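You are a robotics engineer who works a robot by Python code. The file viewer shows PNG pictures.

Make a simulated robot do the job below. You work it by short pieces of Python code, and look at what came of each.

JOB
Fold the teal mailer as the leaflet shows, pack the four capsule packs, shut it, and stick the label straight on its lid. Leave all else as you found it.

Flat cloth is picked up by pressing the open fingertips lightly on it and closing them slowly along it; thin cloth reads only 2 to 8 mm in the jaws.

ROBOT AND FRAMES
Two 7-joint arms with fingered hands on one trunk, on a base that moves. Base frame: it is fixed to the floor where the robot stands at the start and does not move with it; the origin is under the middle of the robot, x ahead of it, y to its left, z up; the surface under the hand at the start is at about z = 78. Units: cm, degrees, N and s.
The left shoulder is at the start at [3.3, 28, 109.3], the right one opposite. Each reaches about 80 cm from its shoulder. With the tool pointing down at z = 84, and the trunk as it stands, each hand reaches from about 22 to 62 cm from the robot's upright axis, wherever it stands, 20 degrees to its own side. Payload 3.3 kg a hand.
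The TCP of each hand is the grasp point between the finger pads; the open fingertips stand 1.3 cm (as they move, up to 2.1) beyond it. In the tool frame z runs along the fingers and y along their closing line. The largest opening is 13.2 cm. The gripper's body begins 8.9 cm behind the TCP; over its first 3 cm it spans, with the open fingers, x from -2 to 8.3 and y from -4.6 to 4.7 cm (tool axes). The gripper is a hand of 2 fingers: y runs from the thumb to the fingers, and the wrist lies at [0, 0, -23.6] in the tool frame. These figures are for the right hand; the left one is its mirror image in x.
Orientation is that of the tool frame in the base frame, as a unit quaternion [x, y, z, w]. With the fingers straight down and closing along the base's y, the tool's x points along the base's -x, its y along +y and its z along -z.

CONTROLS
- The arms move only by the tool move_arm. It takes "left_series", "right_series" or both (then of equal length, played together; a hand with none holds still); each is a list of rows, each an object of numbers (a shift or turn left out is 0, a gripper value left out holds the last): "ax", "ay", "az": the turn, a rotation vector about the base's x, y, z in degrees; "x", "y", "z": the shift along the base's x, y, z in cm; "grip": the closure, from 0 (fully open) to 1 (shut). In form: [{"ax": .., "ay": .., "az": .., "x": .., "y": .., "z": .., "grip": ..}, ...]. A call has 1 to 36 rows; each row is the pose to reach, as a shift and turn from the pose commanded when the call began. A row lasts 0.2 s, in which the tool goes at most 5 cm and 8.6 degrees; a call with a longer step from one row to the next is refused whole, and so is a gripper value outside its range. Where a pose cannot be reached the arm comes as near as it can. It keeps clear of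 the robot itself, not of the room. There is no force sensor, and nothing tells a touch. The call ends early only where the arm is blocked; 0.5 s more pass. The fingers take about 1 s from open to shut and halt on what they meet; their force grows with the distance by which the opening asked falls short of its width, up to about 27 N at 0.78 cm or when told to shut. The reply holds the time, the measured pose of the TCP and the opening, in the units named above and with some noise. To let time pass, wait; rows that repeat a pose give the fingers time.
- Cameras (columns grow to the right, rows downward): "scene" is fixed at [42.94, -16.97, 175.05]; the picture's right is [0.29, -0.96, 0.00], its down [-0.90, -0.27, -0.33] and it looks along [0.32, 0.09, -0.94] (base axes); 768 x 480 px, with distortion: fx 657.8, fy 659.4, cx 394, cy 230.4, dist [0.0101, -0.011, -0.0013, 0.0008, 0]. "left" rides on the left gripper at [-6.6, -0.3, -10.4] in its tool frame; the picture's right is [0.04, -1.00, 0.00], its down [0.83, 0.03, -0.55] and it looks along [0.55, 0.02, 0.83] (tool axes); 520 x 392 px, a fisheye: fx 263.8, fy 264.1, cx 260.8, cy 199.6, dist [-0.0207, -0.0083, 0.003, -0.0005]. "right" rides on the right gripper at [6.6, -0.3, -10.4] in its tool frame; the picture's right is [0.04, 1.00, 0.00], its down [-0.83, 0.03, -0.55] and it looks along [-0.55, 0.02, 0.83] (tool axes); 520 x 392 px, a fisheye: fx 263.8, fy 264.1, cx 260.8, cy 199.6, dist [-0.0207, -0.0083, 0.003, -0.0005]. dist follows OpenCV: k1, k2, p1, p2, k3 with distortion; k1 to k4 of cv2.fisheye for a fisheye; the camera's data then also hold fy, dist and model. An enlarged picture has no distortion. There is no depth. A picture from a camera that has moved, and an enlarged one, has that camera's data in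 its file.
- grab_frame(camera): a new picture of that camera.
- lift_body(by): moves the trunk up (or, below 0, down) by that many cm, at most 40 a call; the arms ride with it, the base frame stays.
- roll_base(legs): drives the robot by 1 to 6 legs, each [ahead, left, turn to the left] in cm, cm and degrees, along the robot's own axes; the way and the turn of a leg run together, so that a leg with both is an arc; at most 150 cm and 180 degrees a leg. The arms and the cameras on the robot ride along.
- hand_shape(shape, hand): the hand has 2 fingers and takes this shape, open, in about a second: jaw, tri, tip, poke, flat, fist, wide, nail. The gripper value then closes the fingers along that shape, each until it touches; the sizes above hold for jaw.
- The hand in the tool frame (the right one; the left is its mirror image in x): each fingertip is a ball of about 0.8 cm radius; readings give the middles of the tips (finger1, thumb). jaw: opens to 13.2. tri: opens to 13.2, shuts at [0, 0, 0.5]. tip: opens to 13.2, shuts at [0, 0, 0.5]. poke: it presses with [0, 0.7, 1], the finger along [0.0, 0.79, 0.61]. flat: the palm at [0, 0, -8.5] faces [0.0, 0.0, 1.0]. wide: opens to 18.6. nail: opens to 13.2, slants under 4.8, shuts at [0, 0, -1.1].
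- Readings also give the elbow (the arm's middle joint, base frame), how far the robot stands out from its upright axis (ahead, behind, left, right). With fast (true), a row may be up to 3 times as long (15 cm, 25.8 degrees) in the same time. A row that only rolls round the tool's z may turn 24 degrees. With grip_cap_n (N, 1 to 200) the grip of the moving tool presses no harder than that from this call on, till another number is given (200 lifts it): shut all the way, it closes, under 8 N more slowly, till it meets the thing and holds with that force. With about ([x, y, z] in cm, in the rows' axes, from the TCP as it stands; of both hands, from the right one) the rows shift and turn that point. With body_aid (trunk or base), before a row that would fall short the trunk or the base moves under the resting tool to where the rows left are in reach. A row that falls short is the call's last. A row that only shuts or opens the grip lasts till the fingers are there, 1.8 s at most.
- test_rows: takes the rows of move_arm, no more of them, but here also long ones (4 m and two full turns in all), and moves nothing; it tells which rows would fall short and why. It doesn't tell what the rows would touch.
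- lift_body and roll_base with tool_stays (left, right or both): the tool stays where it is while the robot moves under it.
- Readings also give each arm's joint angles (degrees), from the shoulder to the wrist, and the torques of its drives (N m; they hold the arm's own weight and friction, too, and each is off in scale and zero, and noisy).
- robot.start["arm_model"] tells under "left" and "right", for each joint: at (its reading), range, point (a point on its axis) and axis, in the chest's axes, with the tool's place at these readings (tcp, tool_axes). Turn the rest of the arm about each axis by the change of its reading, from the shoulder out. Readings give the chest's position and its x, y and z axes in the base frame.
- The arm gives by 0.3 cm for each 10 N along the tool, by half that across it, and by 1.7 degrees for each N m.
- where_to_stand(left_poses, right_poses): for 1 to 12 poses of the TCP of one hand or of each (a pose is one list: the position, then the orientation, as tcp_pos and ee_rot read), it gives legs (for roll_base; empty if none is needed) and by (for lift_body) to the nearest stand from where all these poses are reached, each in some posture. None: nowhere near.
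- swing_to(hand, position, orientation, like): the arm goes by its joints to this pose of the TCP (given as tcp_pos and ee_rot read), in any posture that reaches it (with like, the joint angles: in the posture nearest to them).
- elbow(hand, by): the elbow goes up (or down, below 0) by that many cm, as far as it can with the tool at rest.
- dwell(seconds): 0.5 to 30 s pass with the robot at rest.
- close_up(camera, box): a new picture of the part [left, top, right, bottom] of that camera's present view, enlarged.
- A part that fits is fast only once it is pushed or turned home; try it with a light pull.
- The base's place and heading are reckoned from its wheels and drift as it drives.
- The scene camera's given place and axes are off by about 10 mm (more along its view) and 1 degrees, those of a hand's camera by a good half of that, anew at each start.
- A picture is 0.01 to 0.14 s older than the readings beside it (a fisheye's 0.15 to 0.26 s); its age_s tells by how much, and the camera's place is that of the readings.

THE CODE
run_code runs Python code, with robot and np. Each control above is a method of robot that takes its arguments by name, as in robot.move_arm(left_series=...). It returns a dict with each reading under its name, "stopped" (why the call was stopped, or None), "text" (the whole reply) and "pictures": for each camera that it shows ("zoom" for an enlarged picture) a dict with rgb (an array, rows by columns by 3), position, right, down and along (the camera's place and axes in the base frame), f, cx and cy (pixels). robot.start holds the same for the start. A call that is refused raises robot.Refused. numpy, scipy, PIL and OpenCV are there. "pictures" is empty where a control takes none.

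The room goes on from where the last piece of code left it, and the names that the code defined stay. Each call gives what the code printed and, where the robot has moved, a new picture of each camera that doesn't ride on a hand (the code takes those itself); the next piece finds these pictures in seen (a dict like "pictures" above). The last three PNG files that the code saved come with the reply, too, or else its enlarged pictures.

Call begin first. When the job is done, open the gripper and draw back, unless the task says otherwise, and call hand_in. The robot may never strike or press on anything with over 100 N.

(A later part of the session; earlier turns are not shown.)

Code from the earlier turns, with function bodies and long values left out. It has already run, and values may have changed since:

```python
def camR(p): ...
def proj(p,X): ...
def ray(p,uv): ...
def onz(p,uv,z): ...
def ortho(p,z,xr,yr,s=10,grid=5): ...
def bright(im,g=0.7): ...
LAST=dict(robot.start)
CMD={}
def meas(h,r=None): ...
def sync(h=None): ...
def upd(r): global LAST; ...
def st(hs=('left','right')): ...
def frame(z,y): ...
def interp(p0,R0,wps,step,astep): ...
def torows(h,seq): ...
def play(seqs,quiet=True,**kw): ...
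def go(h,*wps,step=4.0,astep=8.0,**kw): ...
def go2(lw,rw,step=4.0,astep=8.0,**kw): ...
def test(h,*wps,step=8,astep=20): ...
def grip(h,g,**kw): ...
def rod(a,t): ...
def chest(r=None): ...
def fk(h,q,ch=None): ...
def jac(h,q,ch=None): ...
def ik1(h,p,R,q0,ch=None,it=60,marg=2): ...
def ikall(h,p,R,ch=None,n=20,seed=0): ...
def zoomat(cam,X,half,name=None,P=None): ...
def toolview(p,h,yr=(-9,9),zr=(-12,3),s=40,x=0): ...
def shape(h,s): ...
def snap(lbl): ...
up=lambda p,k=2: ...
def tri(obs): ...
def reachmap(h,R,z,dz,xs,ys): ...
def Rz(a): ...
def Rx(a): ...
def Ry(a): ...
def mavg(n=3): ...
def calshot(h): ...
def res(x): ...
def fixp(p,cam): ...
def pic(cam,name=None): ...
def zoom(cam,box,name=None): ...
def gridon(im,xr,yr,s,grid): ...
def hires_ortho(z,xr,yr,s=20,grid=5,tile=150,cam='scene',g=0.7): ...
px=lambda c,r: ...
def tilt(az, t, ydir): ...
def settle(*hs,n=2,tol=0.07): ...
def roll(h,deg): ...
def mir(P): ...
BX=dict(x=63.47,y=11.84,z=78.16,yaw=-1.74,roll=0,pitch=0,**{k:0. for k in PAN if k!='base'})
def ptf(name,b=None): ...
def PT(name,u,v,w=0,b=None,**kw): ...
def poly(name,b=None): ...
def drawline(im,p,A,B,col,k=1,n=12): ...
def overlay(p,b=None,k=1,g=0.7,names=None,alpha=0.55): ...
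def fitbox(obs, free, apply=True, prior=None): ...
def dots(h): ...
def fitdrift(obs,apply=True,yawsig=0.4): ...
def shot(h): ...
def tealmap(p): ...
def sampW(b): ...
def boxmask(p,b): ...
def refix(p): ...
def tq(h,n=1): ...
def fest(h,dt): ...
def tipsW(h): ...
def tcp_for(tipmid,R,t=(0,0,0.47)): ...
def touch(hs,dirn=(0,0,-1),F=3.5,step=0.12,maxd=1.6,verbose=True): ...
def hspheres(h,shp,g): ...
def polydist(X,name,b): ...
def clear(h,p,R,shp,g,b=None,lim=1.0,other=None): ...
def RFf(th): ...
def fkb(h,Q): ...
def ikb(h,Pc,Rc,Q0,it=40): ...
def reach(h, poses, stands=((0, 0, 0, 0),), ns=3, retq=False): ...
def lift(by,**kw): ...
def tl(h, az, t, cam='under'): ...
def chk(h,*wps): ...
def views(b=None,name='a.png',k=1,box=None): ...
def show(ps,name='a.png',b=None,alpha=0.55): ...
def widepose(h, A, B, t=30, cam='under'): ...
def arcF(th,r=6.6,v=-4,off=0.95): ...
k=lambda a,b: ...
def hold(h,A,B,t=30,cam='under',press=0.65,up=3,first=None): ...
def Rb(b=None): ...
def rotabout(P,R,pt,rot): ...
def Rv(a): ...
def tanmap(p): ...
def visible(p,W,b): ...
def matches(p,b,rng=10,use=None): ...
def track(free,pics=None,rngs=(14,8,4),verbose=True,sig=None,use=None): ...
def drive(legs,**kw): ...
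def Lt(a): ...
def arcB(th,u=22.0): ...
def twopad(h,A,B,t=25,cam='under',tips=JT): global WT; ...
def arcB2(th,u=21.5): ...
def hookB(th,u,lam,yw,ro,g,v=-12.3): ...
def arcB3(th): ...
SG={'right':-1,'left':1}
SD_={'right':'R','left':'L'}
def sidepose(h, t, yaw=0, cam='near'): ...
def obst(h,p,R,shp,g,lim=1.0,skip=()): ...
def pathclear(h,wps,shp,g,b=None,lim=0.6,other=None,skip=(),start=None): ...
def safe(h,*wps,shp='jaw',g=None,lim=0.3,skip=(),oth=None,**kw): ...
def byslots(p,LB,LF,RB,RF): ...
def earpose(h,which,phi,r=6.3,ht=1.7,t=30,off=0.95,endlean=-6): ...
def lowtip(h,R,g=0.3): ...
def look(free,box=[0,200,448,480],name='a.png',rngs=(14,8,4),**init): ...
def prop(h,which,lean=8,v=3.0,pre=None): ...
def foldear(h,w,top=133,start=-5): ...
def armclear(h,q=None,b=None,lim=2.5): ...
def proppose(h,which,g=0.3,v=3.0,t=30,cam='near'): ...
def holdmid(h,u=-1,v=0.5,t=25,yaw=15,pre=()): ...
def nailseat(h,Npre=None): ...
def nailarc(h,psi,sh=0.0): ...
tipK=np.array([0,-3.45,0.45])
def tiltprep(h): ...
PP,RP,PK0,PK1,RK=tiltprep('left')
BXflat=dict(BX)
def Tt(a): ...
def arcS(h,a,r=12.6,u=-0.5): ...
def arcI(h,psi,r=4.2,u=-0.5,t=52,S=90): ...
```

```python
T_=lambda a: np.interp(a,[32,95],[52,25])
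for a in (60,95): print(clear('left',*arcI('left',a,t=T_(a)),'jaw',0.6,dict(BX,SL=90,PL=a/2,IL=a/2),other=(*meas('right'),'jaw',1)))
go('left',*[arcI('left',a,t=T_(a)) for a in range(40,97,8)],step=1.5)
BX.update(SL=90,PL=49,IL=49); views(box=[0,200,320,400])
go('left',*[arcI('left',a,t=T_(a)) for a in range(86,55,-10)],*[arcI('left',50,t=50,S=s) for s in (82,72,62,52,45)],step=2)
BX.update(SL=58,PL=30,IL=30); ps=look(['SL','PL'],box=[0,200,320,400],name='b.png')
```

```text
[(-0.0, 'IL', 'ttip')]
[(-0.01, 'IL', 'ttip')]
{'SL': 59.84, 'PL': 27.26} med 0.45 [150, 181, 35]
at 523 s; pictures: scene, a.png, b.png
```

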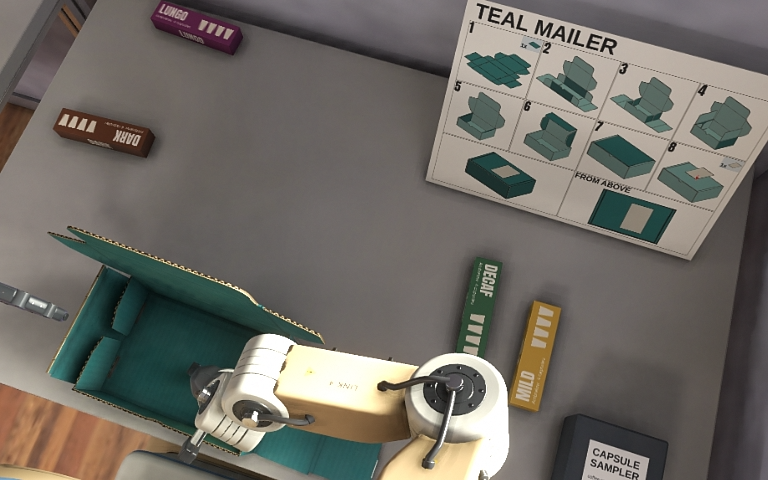

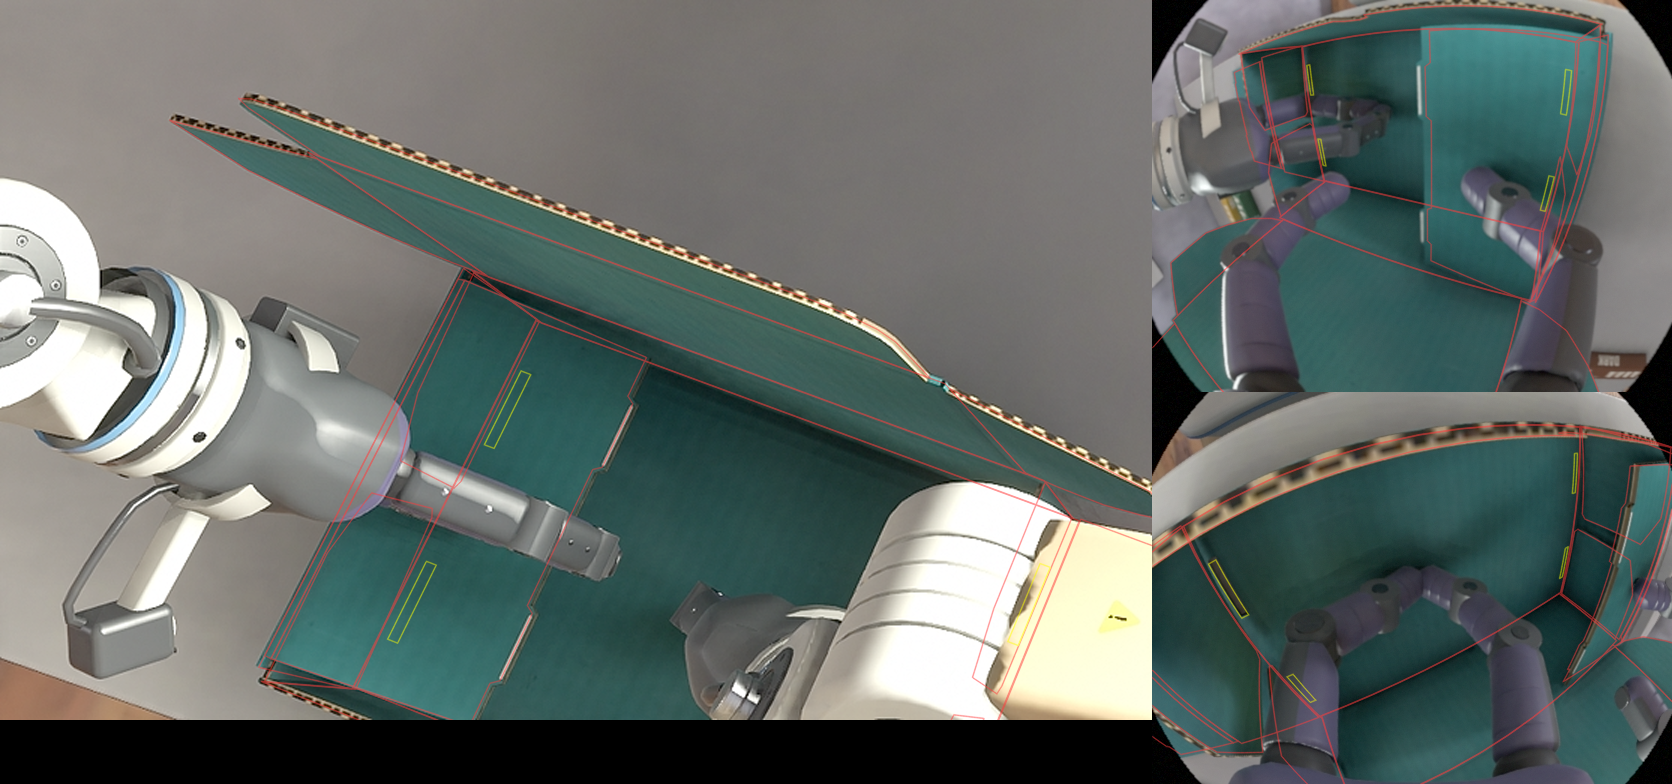

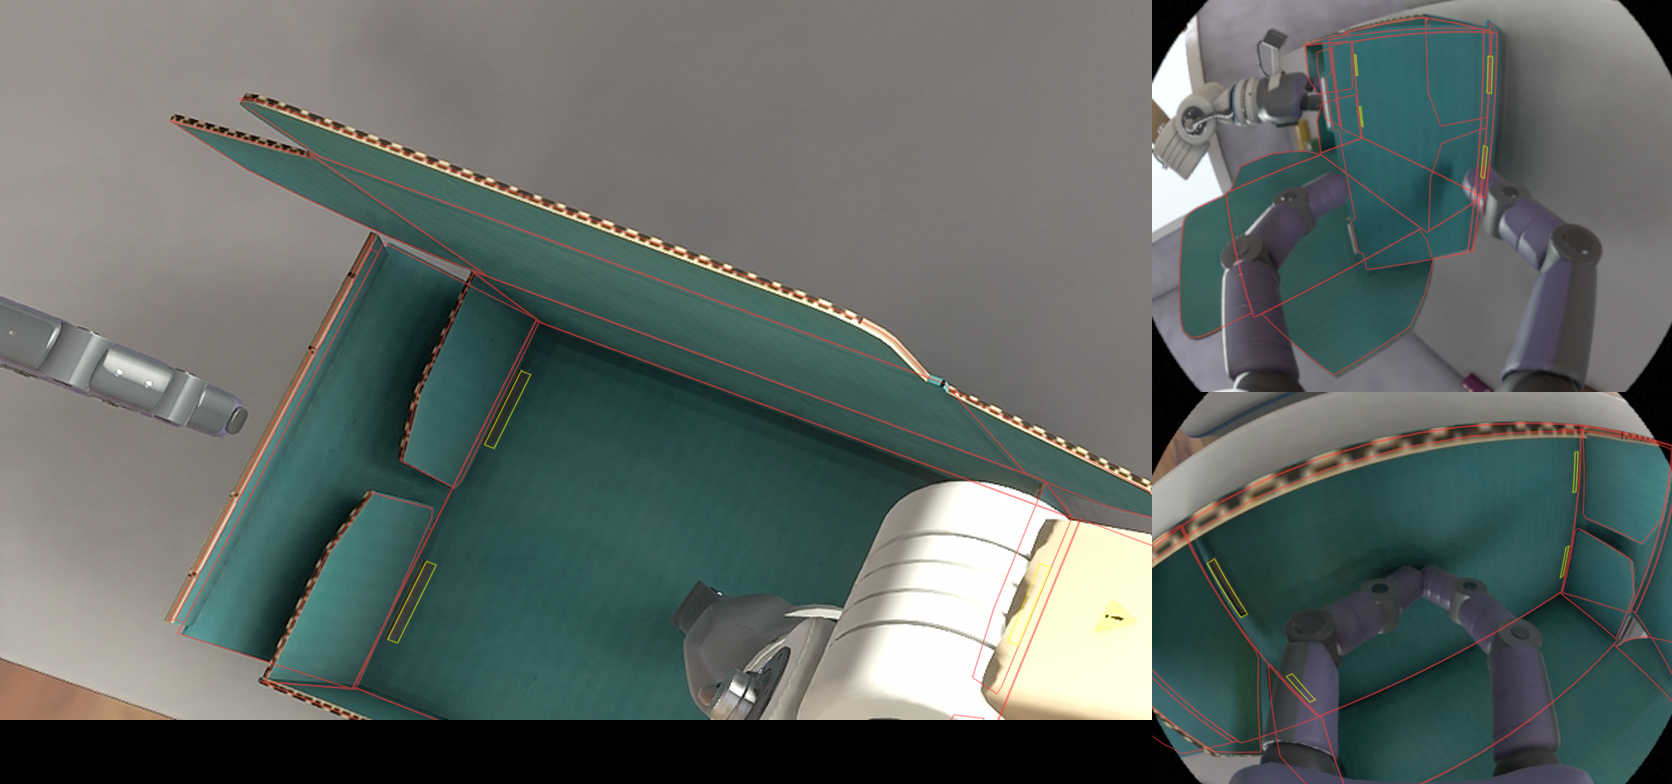

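```python
def rollpose(h,S,psi,offt=0.95,offf=0.95,u=0.0,ht=None,rf=None):
    s=SD_[h]; sg=SG[h]; b=dict(BX,**{'S'+s:S,'P'+s:psi/2,'I'+s:psi/2})
    ht=np.interp(psi,[60,110,170],[5.8,5.3,3.4]) if ht is None else ht; rf=np.interp(psi,[60,120,170],[4.8,5.0,4.7]) if rf is None else rf
    T=PT('S'+s,u,sg*(12.33+ht),-offt,b=b); Q=PT('I'+s,u,sg*(20.85+rf),-offf,b=b)
    d=np.linalg.norm(Q-T); y=(Q-T)/d; xb=Rb().apply([1,0,0]); z=np.cross(xb,y)*sg
    R=frame(z,y); g=float(np.clip(1-(d-1.6)/13.2,0,1))
    return (T+Q)/2-R.apply([0,0,0.47]),R,g
o_=(*meas('right'),'jaw',1)
for S,psi in [(60,55),(75,55),(90,55),(90,80),(90,100),(90,120),(90,140),(90,160),(90,172),(90,180)]:
    P,R,g=rollpose('left',S,psi); print(S,psi,P,'z',R.apply([0,0,1]),'g %.2f'%g,clear('left',P,R,'jaw',g,dict(BX,SL=S,PL=psi/2,IL=psi/2),lim=0.8,other=o_))
W=[rollpose('left',60,55,2.2,2.2)]+[rollpose('left',S,p) for S,p in [(60,55),(90,55),(90,100),(90,140),(90,180)]]
print(test('left',*W).split('\n')[0]); print(reach('left',[w[:2] for w in W]))
print(pathclear('left',[(CMD['left'][0]+[0,3,0],),W[0]],'jaw',W[0][2]))
print([round(polydist(np.array([PT('IL',0,28.5,SL=90,PL=a/2,IL=a/2)]),'base',BX)[0],2) for a in (160,170,180)], clear('right',*meas('right'),'jaw',1,dict(BX,SL=90,PL=50,IL=50),lim=4))
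```

```text
60 55 [47.95 30.03 86.58] z [-0.06 -0.99 -0.12] g 0.54 [(-0.03, 'IL', 'ftip'), (0.03, 'SL', 'ttip')]
75 55 [47.82 27.72 87.25] z [-0.05 -0.93 -0.37] g 0.54 [(-0.03, 'IL', 'ftip'), (0.03, 'SL', 'ttip')]
90 55 [47.69 25.32 87.31] z [-0.05 -0.8  -0.6 ] g 0.54 [(-0.03, 'IL', 'ftip'), (0.03, 'SL', 'ttip'), (0.48, 'EFL', 'ttip'), (0.54, 'EBL', 'ttip')]
90 80 [47.64 24.55 86.39] z [-0.03 -0.6  -0.8 ] g 0.55 [(-0.02, 'IL', 'ftip'), (0.04, 'SL', 'ttip'), (0.47, 'EFL', 'ttip'), (0.54, 'EBL', 'ttip')]
90 100 [47.63 24.23 85.45] z [-0.02 -0.42 -0.91] g 0.58 [(-0.03, 'IL', 'ftip'), (0.03, 'SL', 'ttip'), (0.46, 'EFL', 'ttip'), (0.54, 'EBL', 'ttip')]
90 120 [47.63 24.22 84.35] z [-0.01 -0.24 -0.97] g 0.63 [(-0.03, 'IL', 'ftip'), (0.03, 'SL', 'ttip'), (0.44, 'EFL', 'ttip'), (0.53, 'EBL', 'ttip')]
90 140 [47.65 24.61 83.27] z [-0.01 -0.12 -0.99] g 0.71 [(-0.04, 'IL', 'ftip'), (0.02, 'SL', 'ttip'), (0.41, 'EFL', 'ttip'), (0.52, 'EBL', 'ttip')]
90 160 [47.68 25.23 82.39] z [-0.   -0.03 -1.  ] g 0.81 [(-0.08, 'IL', 'ftip'), (0.01, 'SL', 'ttip'), (0.38, 'EFL', 'ttip'), (0.51, 'EBL', 'ttip')]
90 172 [47.71 25.67 82.02] z [-0. -0. -1.] g 0.88 [(-0.12, 'IL', 'ftip'), (-0.01, 'SL', 'ttip'), (0.34, 'EFL', 'ttip'), (0.49, 'EBL', 'ttip')]
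90 180 [47.72 25.95 81.9 ] z [ 0.    0.08 -1.  ] g 0.93 [(-0.15, 'IL', 'ftip'), (-0.05, 'SL', 'ttip'), (0.2, 'EBL', 'ftip'), (0.31, 'EFL', 'ttip')]
every row is in reach
[[45.42 44.4  31.46 23.11 25.95 22.24]]
{}
[np.float64(0.81), np.float64(0.41), np.float64(0.24)] [(-0.23, 'base', 'ttip'), (0.01, 'table', 'ttip'), (1.04, 'EFR', 'palm'), (1.35, 'F', 'cam'), (2.78, 'EBR', 't1'), (3.36, 'SR', 't1')]
at 523 s; pictures: scene
```

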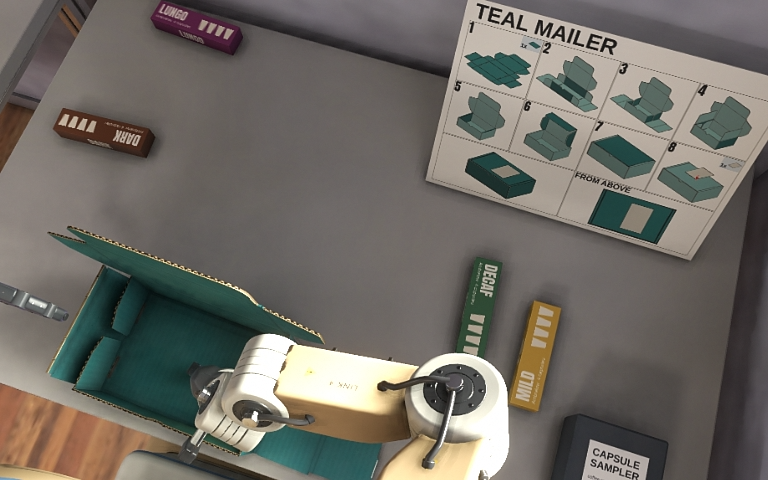

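```python
go('left',(CMD['left'][0]+[0,3,0],),W[0],grip_cap_n=25,step=3); settle('left',n=1)
go('left',*[rollpose('left',S,55) for S in (60,66,72,78,84,90)],step=1.5)
settle('left',n=1)
go('left',*[rollpose('left',90,p) for p in range(65,141,9)],step=1.5)
st(['left']); print(tipsW('left'))
BX.update(SL=90,PL=68,IL=68); ps=views(box=[20,230,260,400]); zoom('left',[110,0,410,300],'b.png');
```

```text
left p [47.55 24.47 83.6 ] err [-0.09 -0.07  0.18] rerr [-0.23 -0.19  0.27] z [-0.   -0.14 -0.99] y [-0.05 -0.99  0.14] open 4.29 q [85.9, 19.5, -112.9, 117.4, -61.9, -15.9, 91.0]
[[47.51 21.86 83.57]
 [47.75 27.21 82.82]]
at 530 s; pictures: scene, a.png, b.png
```

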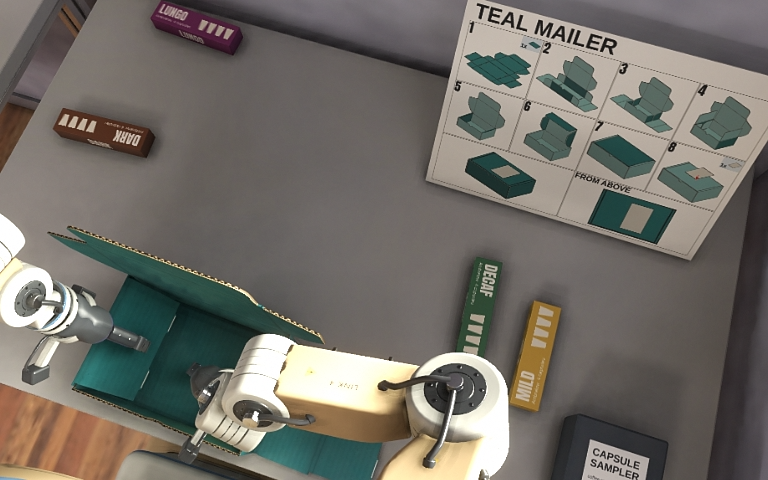

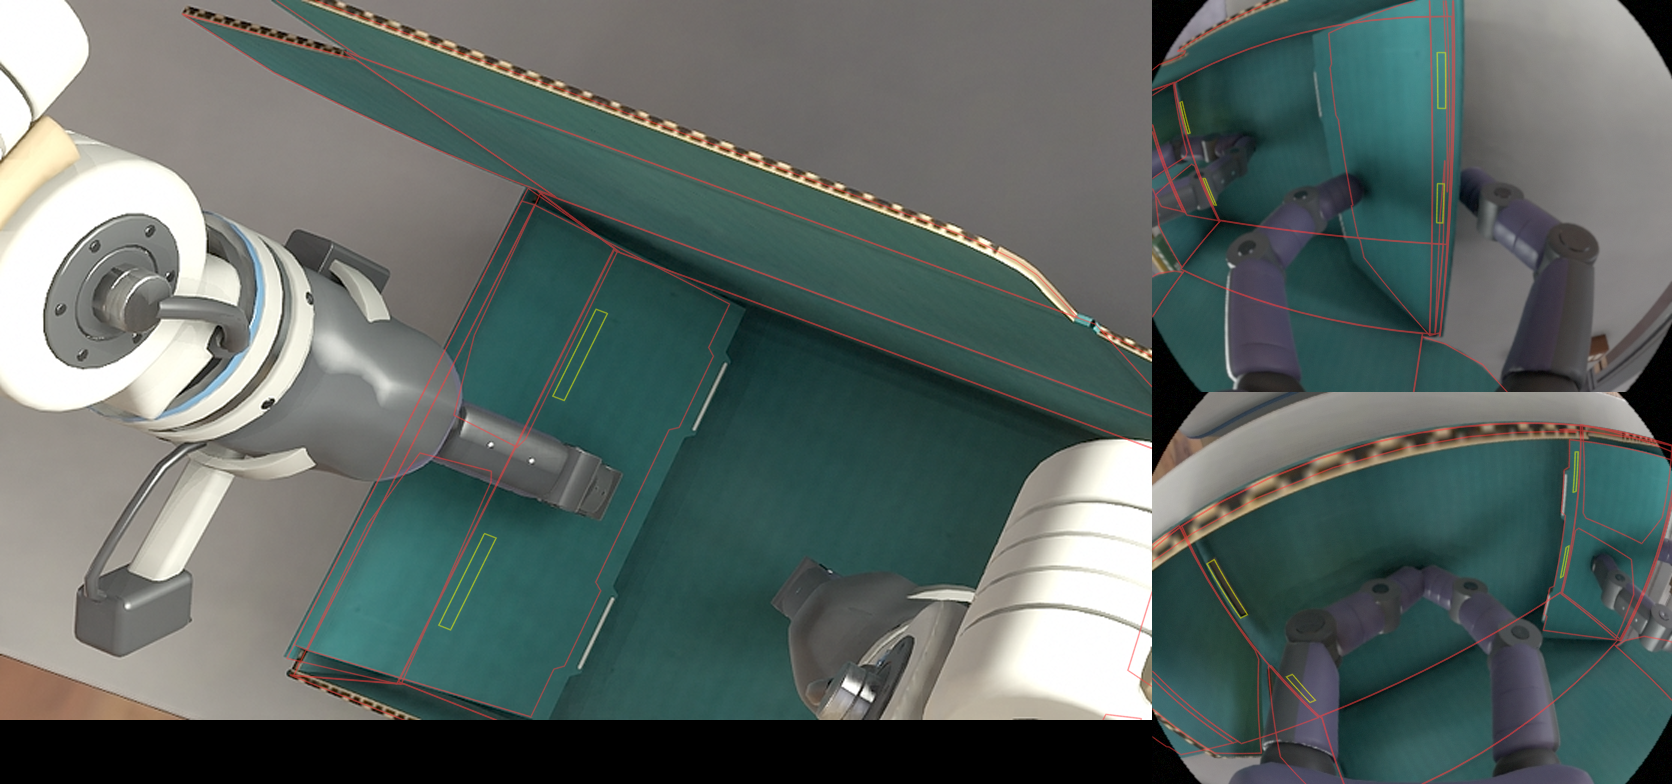

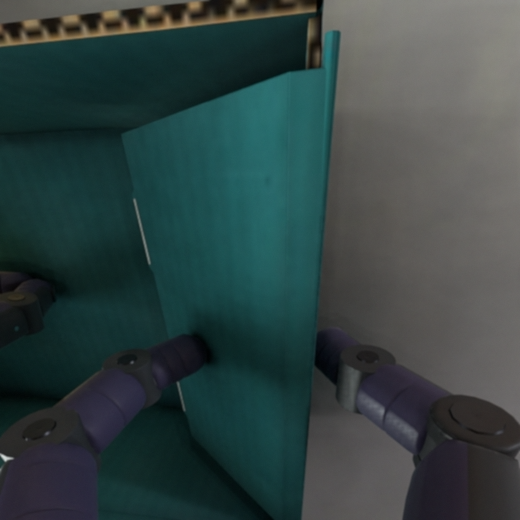

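```python
go('left',*[rollpose('left',90,p) for p in range(146,177,6)],step=1.0)
upd(robot.dwell(seconds=0.7)); print(LAST['left_opening'],tipsW('left'))
zoom('scene',[70,260,200,400],'a.png')
P,R,g=rollpose('left',90,180); go('left',(P,R,g)); grip('left',1); upd(robot.dwell(seconds=0.7)); print(LAST['left_opening'],tipsW('left'))
zoom('scene',[70,260,200,400],'b.png'); zoom('left',[160,0,410,250],'c.png');
```

```text
2.6 [[47.65 23.95 82.3 ]
 [47.8  27.12 82.38]]
2.62 [[47.63 23.9  82.25]
 [47.87 27.25 82.42]]
at 535 s; pictures: scene, a.png, b.png, c.png
```

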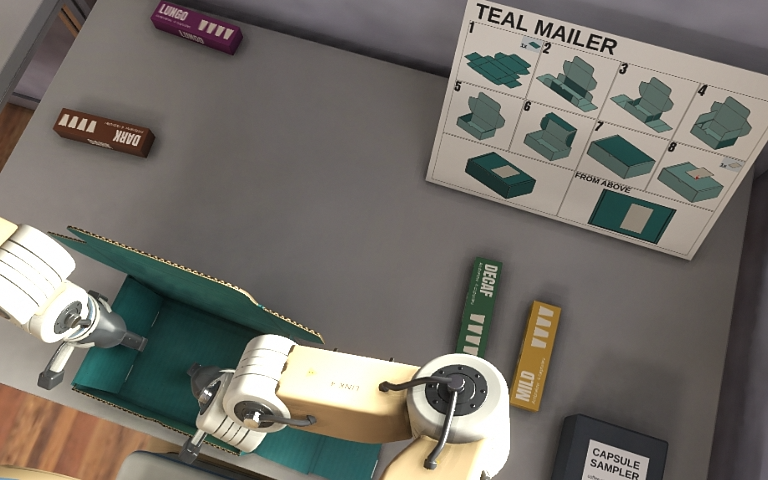

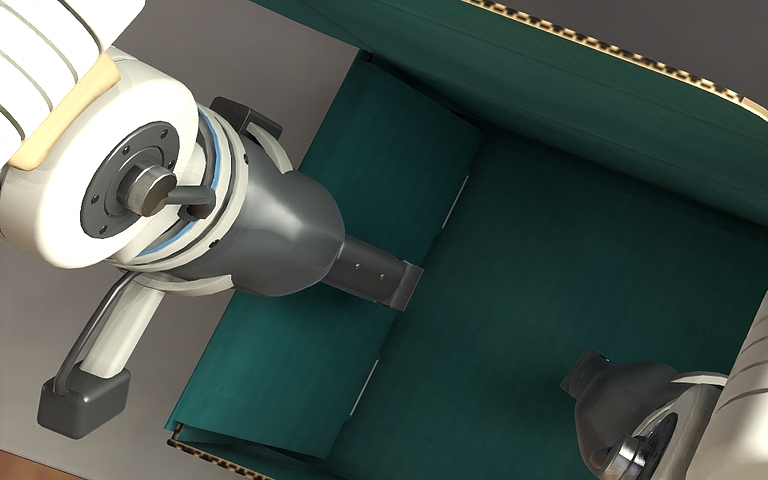

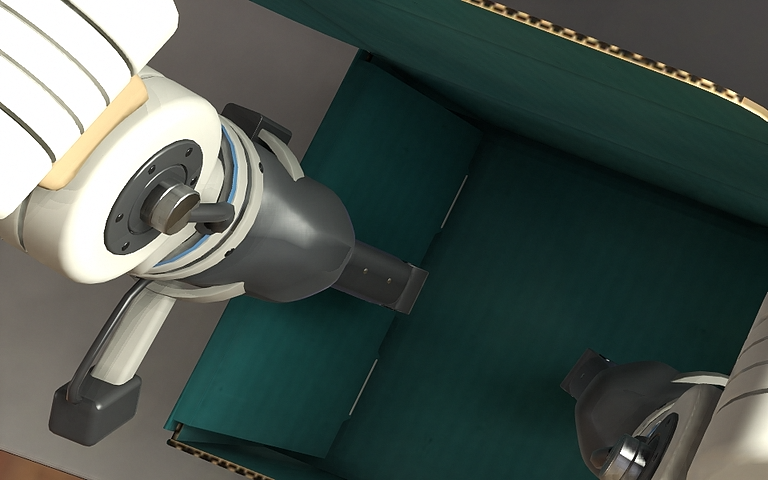

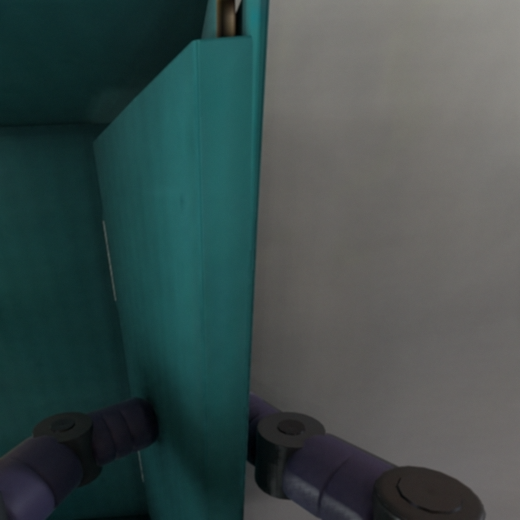

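```python
def tobox(W): return Rb().inv().apply(np.atleast_2d(W)-[BX['x'],BX['y'],BX['z']])
p=zoom('scene',[70,260,200,400])
print(tobox(onz(p,[(466,177),(443,228),(376,360),(351,414)],78.4)))
print(tobox(onz(p,[(360,50),(166,428)],86.1)))
print(tobox(tipsW('left'))); st()
p1=zoom('scene',[100,290,180,400],'a.png'); p2=pic('right'); p3=zoomat('right',PT('base',0,10.5,2),70,'b.png')
```

```text
[[ 5.33  9.19  0.26]
 [ 3.    9.11  0.26]
 [-2.99  9.22  0.26]
 [-5.34  9.16  0.26]]
[[ 7.95 12.34  7.96]
 [-7.99 12.34  7.96]]
[[ 0.02  9.92  4.11]
 [ 0.07 13.28  4.28]]
left p [47.72 25.37 82.57] err [-0.   -0.58  0.67] rerr [-0.97 -0.18 -0.09] z [ 0.01  0.07 -1.  ] y [-0.06 -1.   -0.07] open 2.62 q [86.2, 8.0, -115.0, 110.7, -71.3, -13.0, 98.6]
right p [45.82 10.53 79.71] err [-0.12 -0.18  0.48] rerr [-0.17 -0.11 -0.05] z [ 0.12  0.4  -0.91] y [0.25 0.87 0.42] open 0.0 q [65.3, 14.9, -106.0, 110.6, -48.1, -37.4, 95.5]
at 535 s; pictures: a.png, b.png
```

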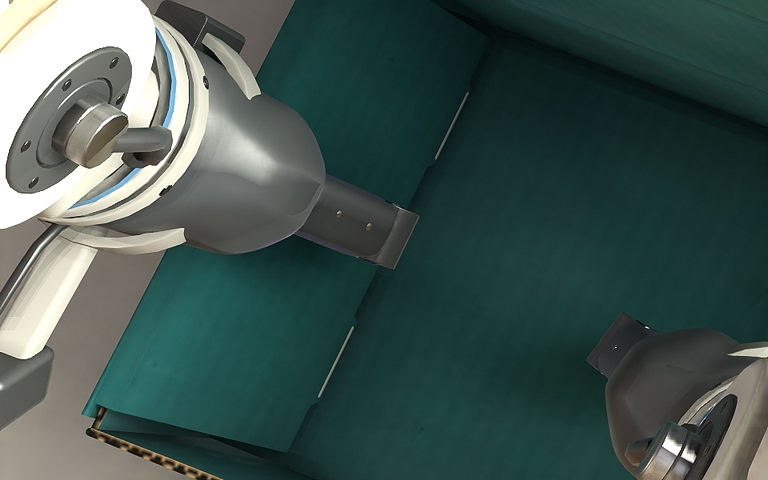

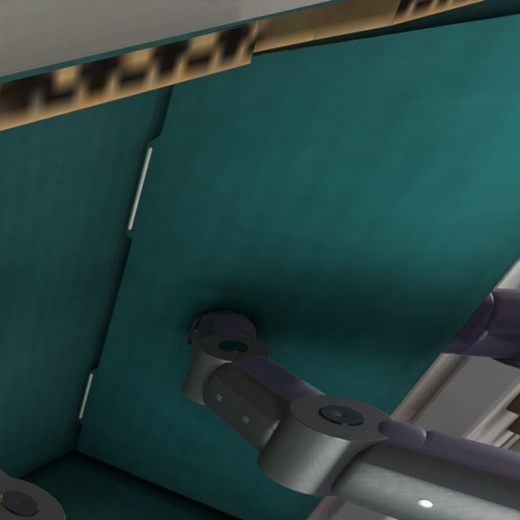

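```python
P,R=CMD['left']
for dz in (0.35,0.7):
    go('left',(P+[0,-0.25*dz/0.7,dz],R,1)); upd(robot.dwell(seconds=0.5)); print(dz,LAST['left_opening'],tobox(tipsW('left')).round(2).tolist(),meas('left')[0]-CMD['left'][0])
zoom('scene',[100,290,180,400],'a.png');zoom('left',[160,0,410,250],'c.png');
```

```text
0.35 2.6 [[-0.03, 9.91, 4.03], [-0.02, 13.1, 4.26]] [-0.05 -0.47  0.25]
0.7 2.56 [[-0.06, 10.1, 4.02], [-0.11, 13.25, 4.35]] [-0.09 -0.16 -0.04]
at 537 s; pictures: scene, a.png, c.png
```

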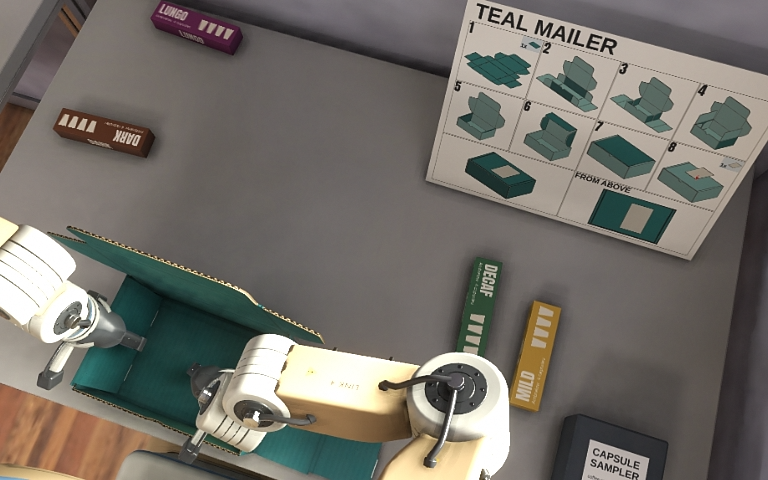

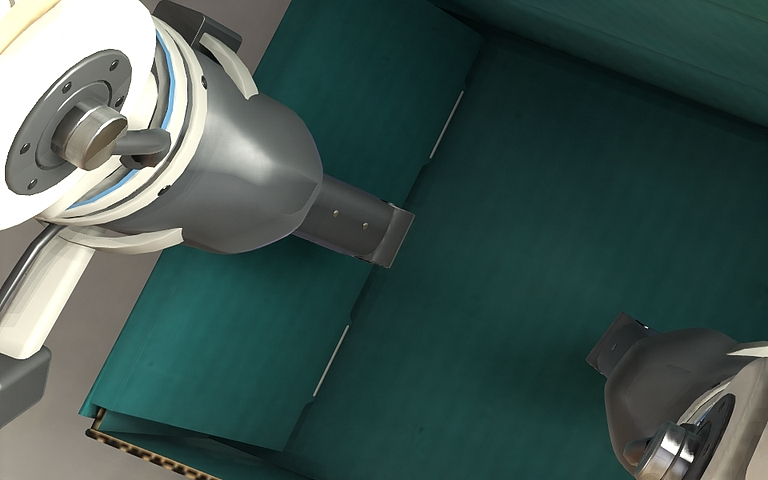

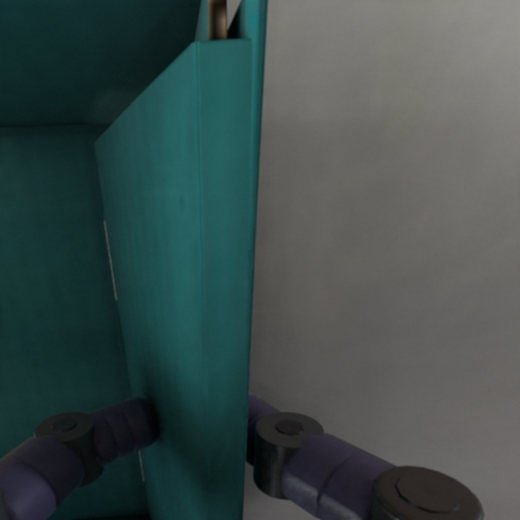

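```python
P0,R0=CMD['left']; T0=P0+R0.apply([0,-1.6,0.47])
for a in (5,10,15,20):
    P,R=rotabout(P0,R0,T0,Rb()*Rx(-a)*Rb().inv()); go('left',(P,R,1)); upd(robot.dwell(seconds=0.5))
    print(a,LAST['left_opening'],tobox(tipsW('left')).round(2).tolist(),meas('left')[0]-CMD['left'][0],np.degrees((meas('left')[1]*R.inv()).as_rotvec()))
zoom('scene',[100,290,180,400],'a.png');zoom('left',[160,0,410,250],'c.png');
```

```text
5 2.44 [[0.01, 10.29, 4.2], [0.02, 13.3, 4.29]] [-0.01  0.01 -0.12] [-0.2  -0.    0.04]
10 2.14 [[-0.09, 10.52, 4.32], [-0.12, 13.26, 4.21]] [-0.12 -0.01 -0.17] [-0.03 -0.26  0.05]
15 1.95 [[-0.08, 10.64, 4.69], [-0.1, 13.19, 4.32]] [-0.1  -0.11 -0.08] [ 0.38 -0.17  0.16]
20 1.4 [[-0.18, 11.11, 4.88], [-0.25, 13.02, 4.46]] [-0.22  0.   -0.05] [ 0.3  -0.18  0.26]
at 544 s; pictures: scene, a.png, c.png
```

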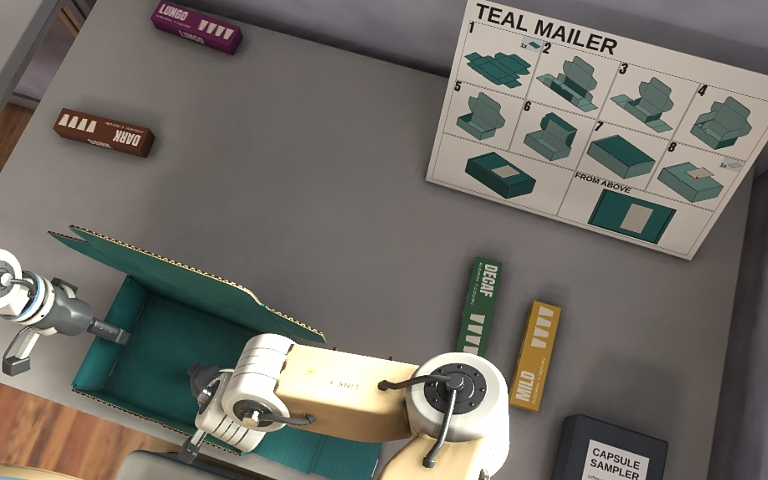

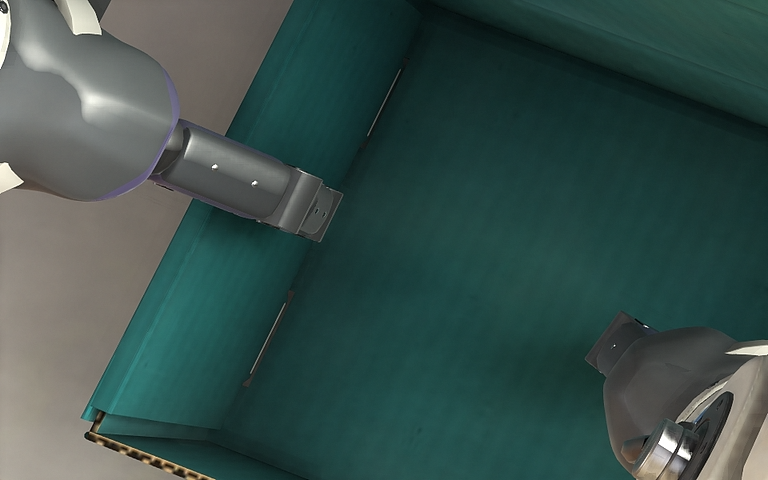

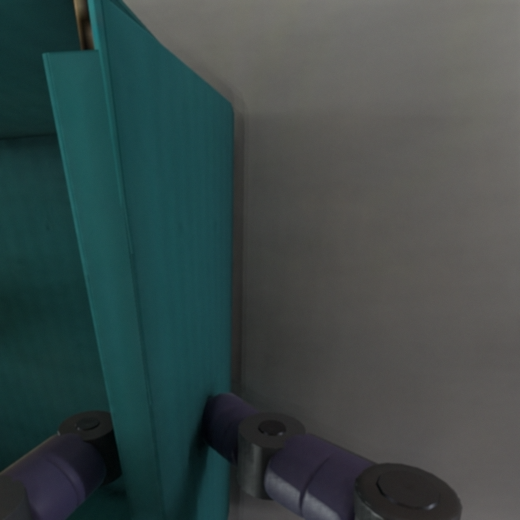

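```python
P1,R1=CMD['left']; T1=P1+R1.apply([0,-1.0,0.47])
for a in (6,12,18):
    P,R=rotabout(P1,R1,T1,Rb()*Rx(a)*Rb().inv()); go('left',(P+[0,0,-0.01*a],R,1)); upd(robot.dwell(seconds=0.5))
    print(a,LAST['left_opening'],tobox(tipsW('left')).round(2).tolist(),meas('left')[0]-CMD['left'][0],np.degrees((meas('left')[1]*R.inv()).as_rotvec()))
zoom('scene',[100,290,180,400],'a.png')
grip('left',0.85); upd(robot.dwell(seconds=0.5)); grip('left',0.72); upd(robot.dwell(seconds=1.5)); print(LAST['left_opening'])
zoom('scene',[100,290,180,400],'b.png');zoomat('right',PT('base',0,10.5,2),70,'c.png');
```

```text
6 1.32 [[0.02, 11.06, 4.6], [-0.06, 13.0, 4.39]] [-0.02 -0.01 -0.09] [ 0.18 -0.14  0.15]
12 1.31 [[-0.22, 10.95, 4.64], [-0.17, 12.86, 4.45]] [-0.21 -0.13  0.06] [ 0.04 -0.09  0.04]
18 1.35 [[-0.2, 11.09, 4.38], [-0.19, 13.07, 4.37]] [-0.19  0.04  0.03] [-0.1   0.08  0.04]
3.81
at 551 s; pictures: scene, a.png, b.png, c.png
```

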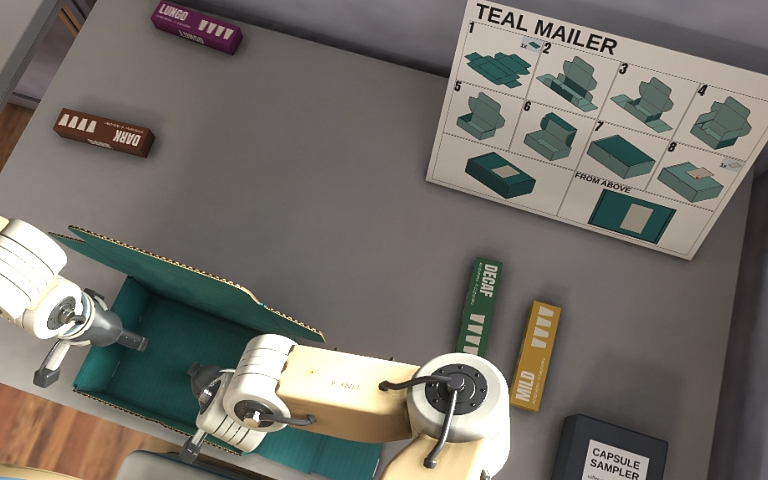

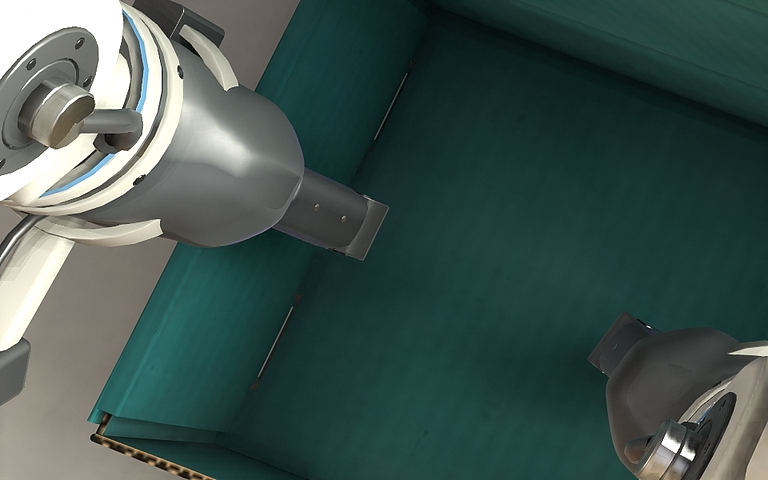

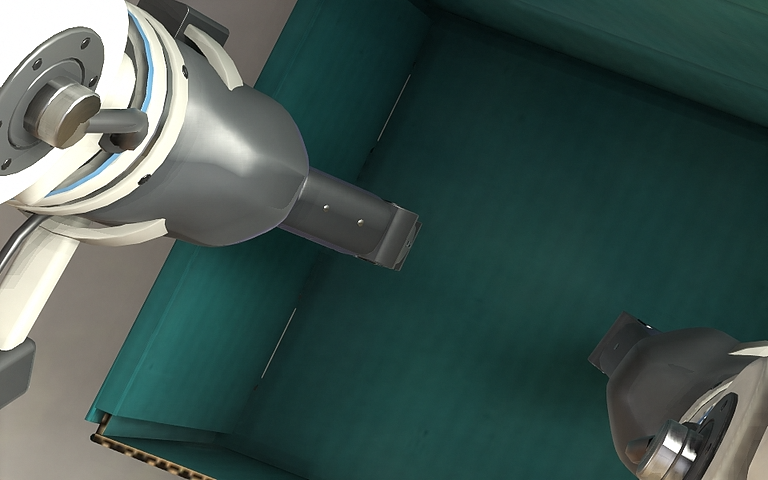

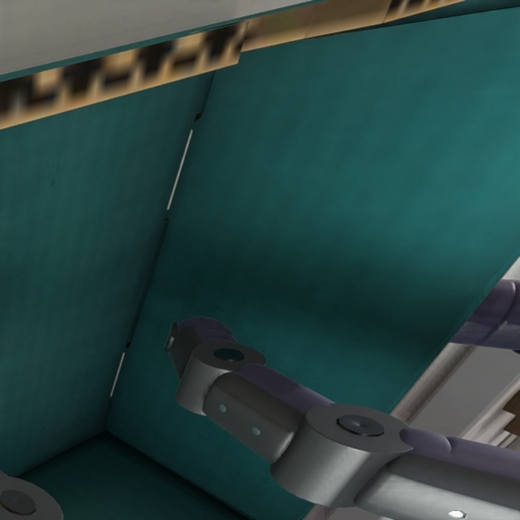

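```python
BX.update(SL=90,PL=90,IL=89,EFL=90,EBL=90)
go2([(CMD['left'][0]+[0,0,7],),(CMD['left'][0]+[-1,3,11],)],[(CMD['right'][0]+[0,0,4],),(CMD['right'][0]+[0,-2,11],),(CMD['right'][0]+[0,-20,13],)],step=3)
grip('right',0.6,grip_cap_n=6)
look(['x','y','yaw','B','L','F','SL','WR','EFR','EBR'],rngs=(8,4))
zoom('scene',[60,260,180,400],'b.png');
```

```text
{'x': 47.0, 'y': 14.04, 'yaw': -2.91, 'B': 88.35, 'L': 1.65, 'F': 86.05, 'SL': 89.99, 'WR': 4.34, 'EFR': 89.95, 'EBR': 89.69} med 0.33 [234, 167, 245]
at 556 s; pictures: scene, a.png, b.png
```

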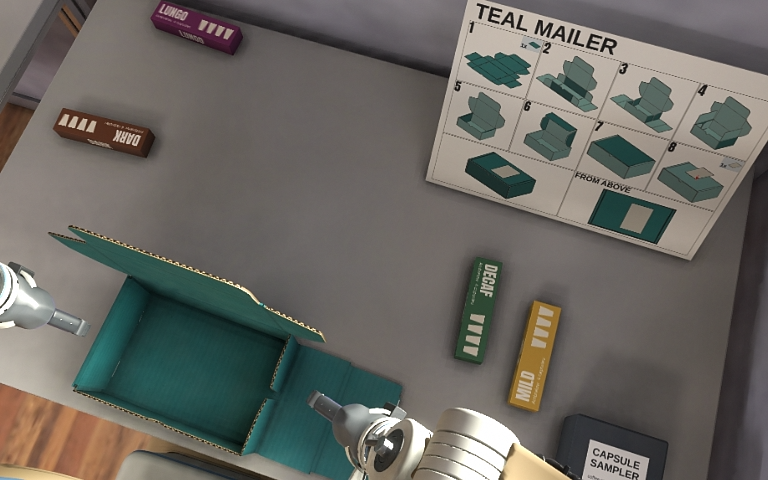

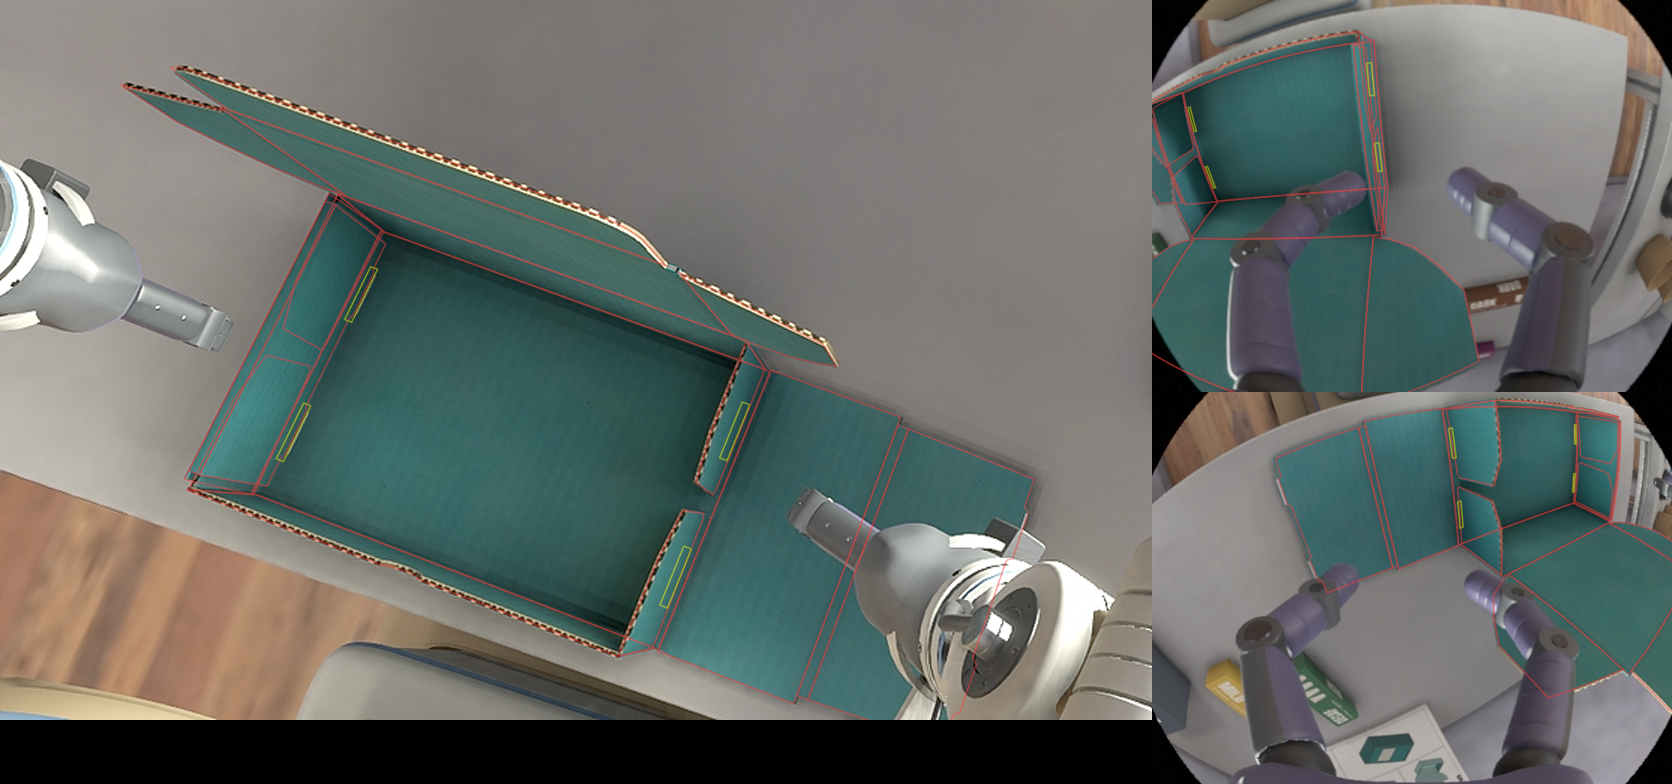

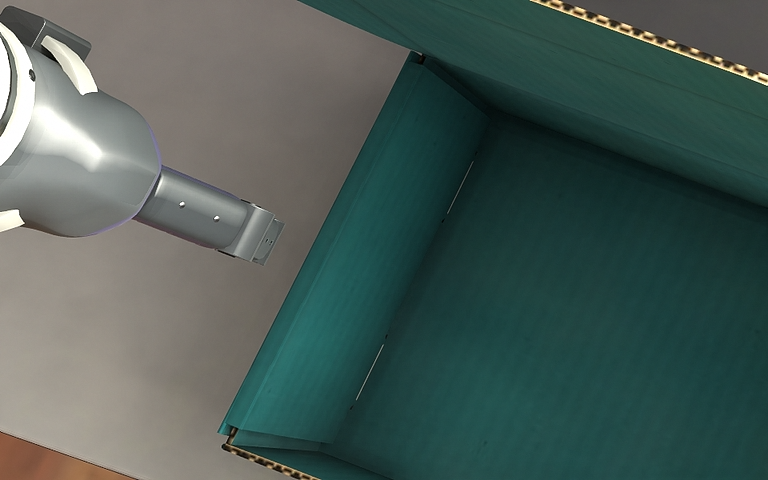

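```python
PP,RP,PK0,PK1,RK=tiltprep('right')
safe('right',(PK0+[0,0,6],RK),(PK0,),step=3)
safe('left',(PP+[1,3,9],RP),step=3); settle('left','right',n=1)
safe('left',(PP+[0,0,5],RP),(PP,),step=2,lim=0.1); settle('left',n=2); print(tipsW('left'),PT('F',-13.2,-3.5),tipsW('right'))
print(armclear('left',lim=4))
grip('left',1,grip_cap_n=6)
piv=PT('base',8.05,0,-0.1); BXflat=dict(BX)
chk('left',Tt(8),Tt(17))
go('left',*[Tt(a) for a in np.arange(2,16.1,2)],step=1.5)
c=rotabout(PT('base',0,0),RP,piv,Rv(16))[0]
look(['x','y','z','pitch','roll','yaw','B','F','SR'],x=c[0],y=c[1],z=c[2],pitch=16); print(PT('IR',-3,-28.4),PT('IR',-3,-25),tipsW('right'))
```

```text
[[36.14 11.08 83.18]
 [41.41 10.77 83.67]] [38.52 10.96 83.38] [[ 42.67 -11.99  84.23]
 [ 42.43 -17.09  79.45]]
[]
{'x': 47.3, 'y': 13.99, 'z': 80.57, 'pitch': 16.25, 'roll': -0.27, 'yaw': -3.29, 'B': 87.97, 'F': 87.27, 'SR': 0.14} med 0.2 [216, 47, 236]
[ 42.84 -14.2   81.58] [ 43.03 -10.8   81.56] [[ 42.68 -11.99  84.23]
 [ 42.44 -17.09  79.45]]
at 571 s; pictures: scene, a.png
```

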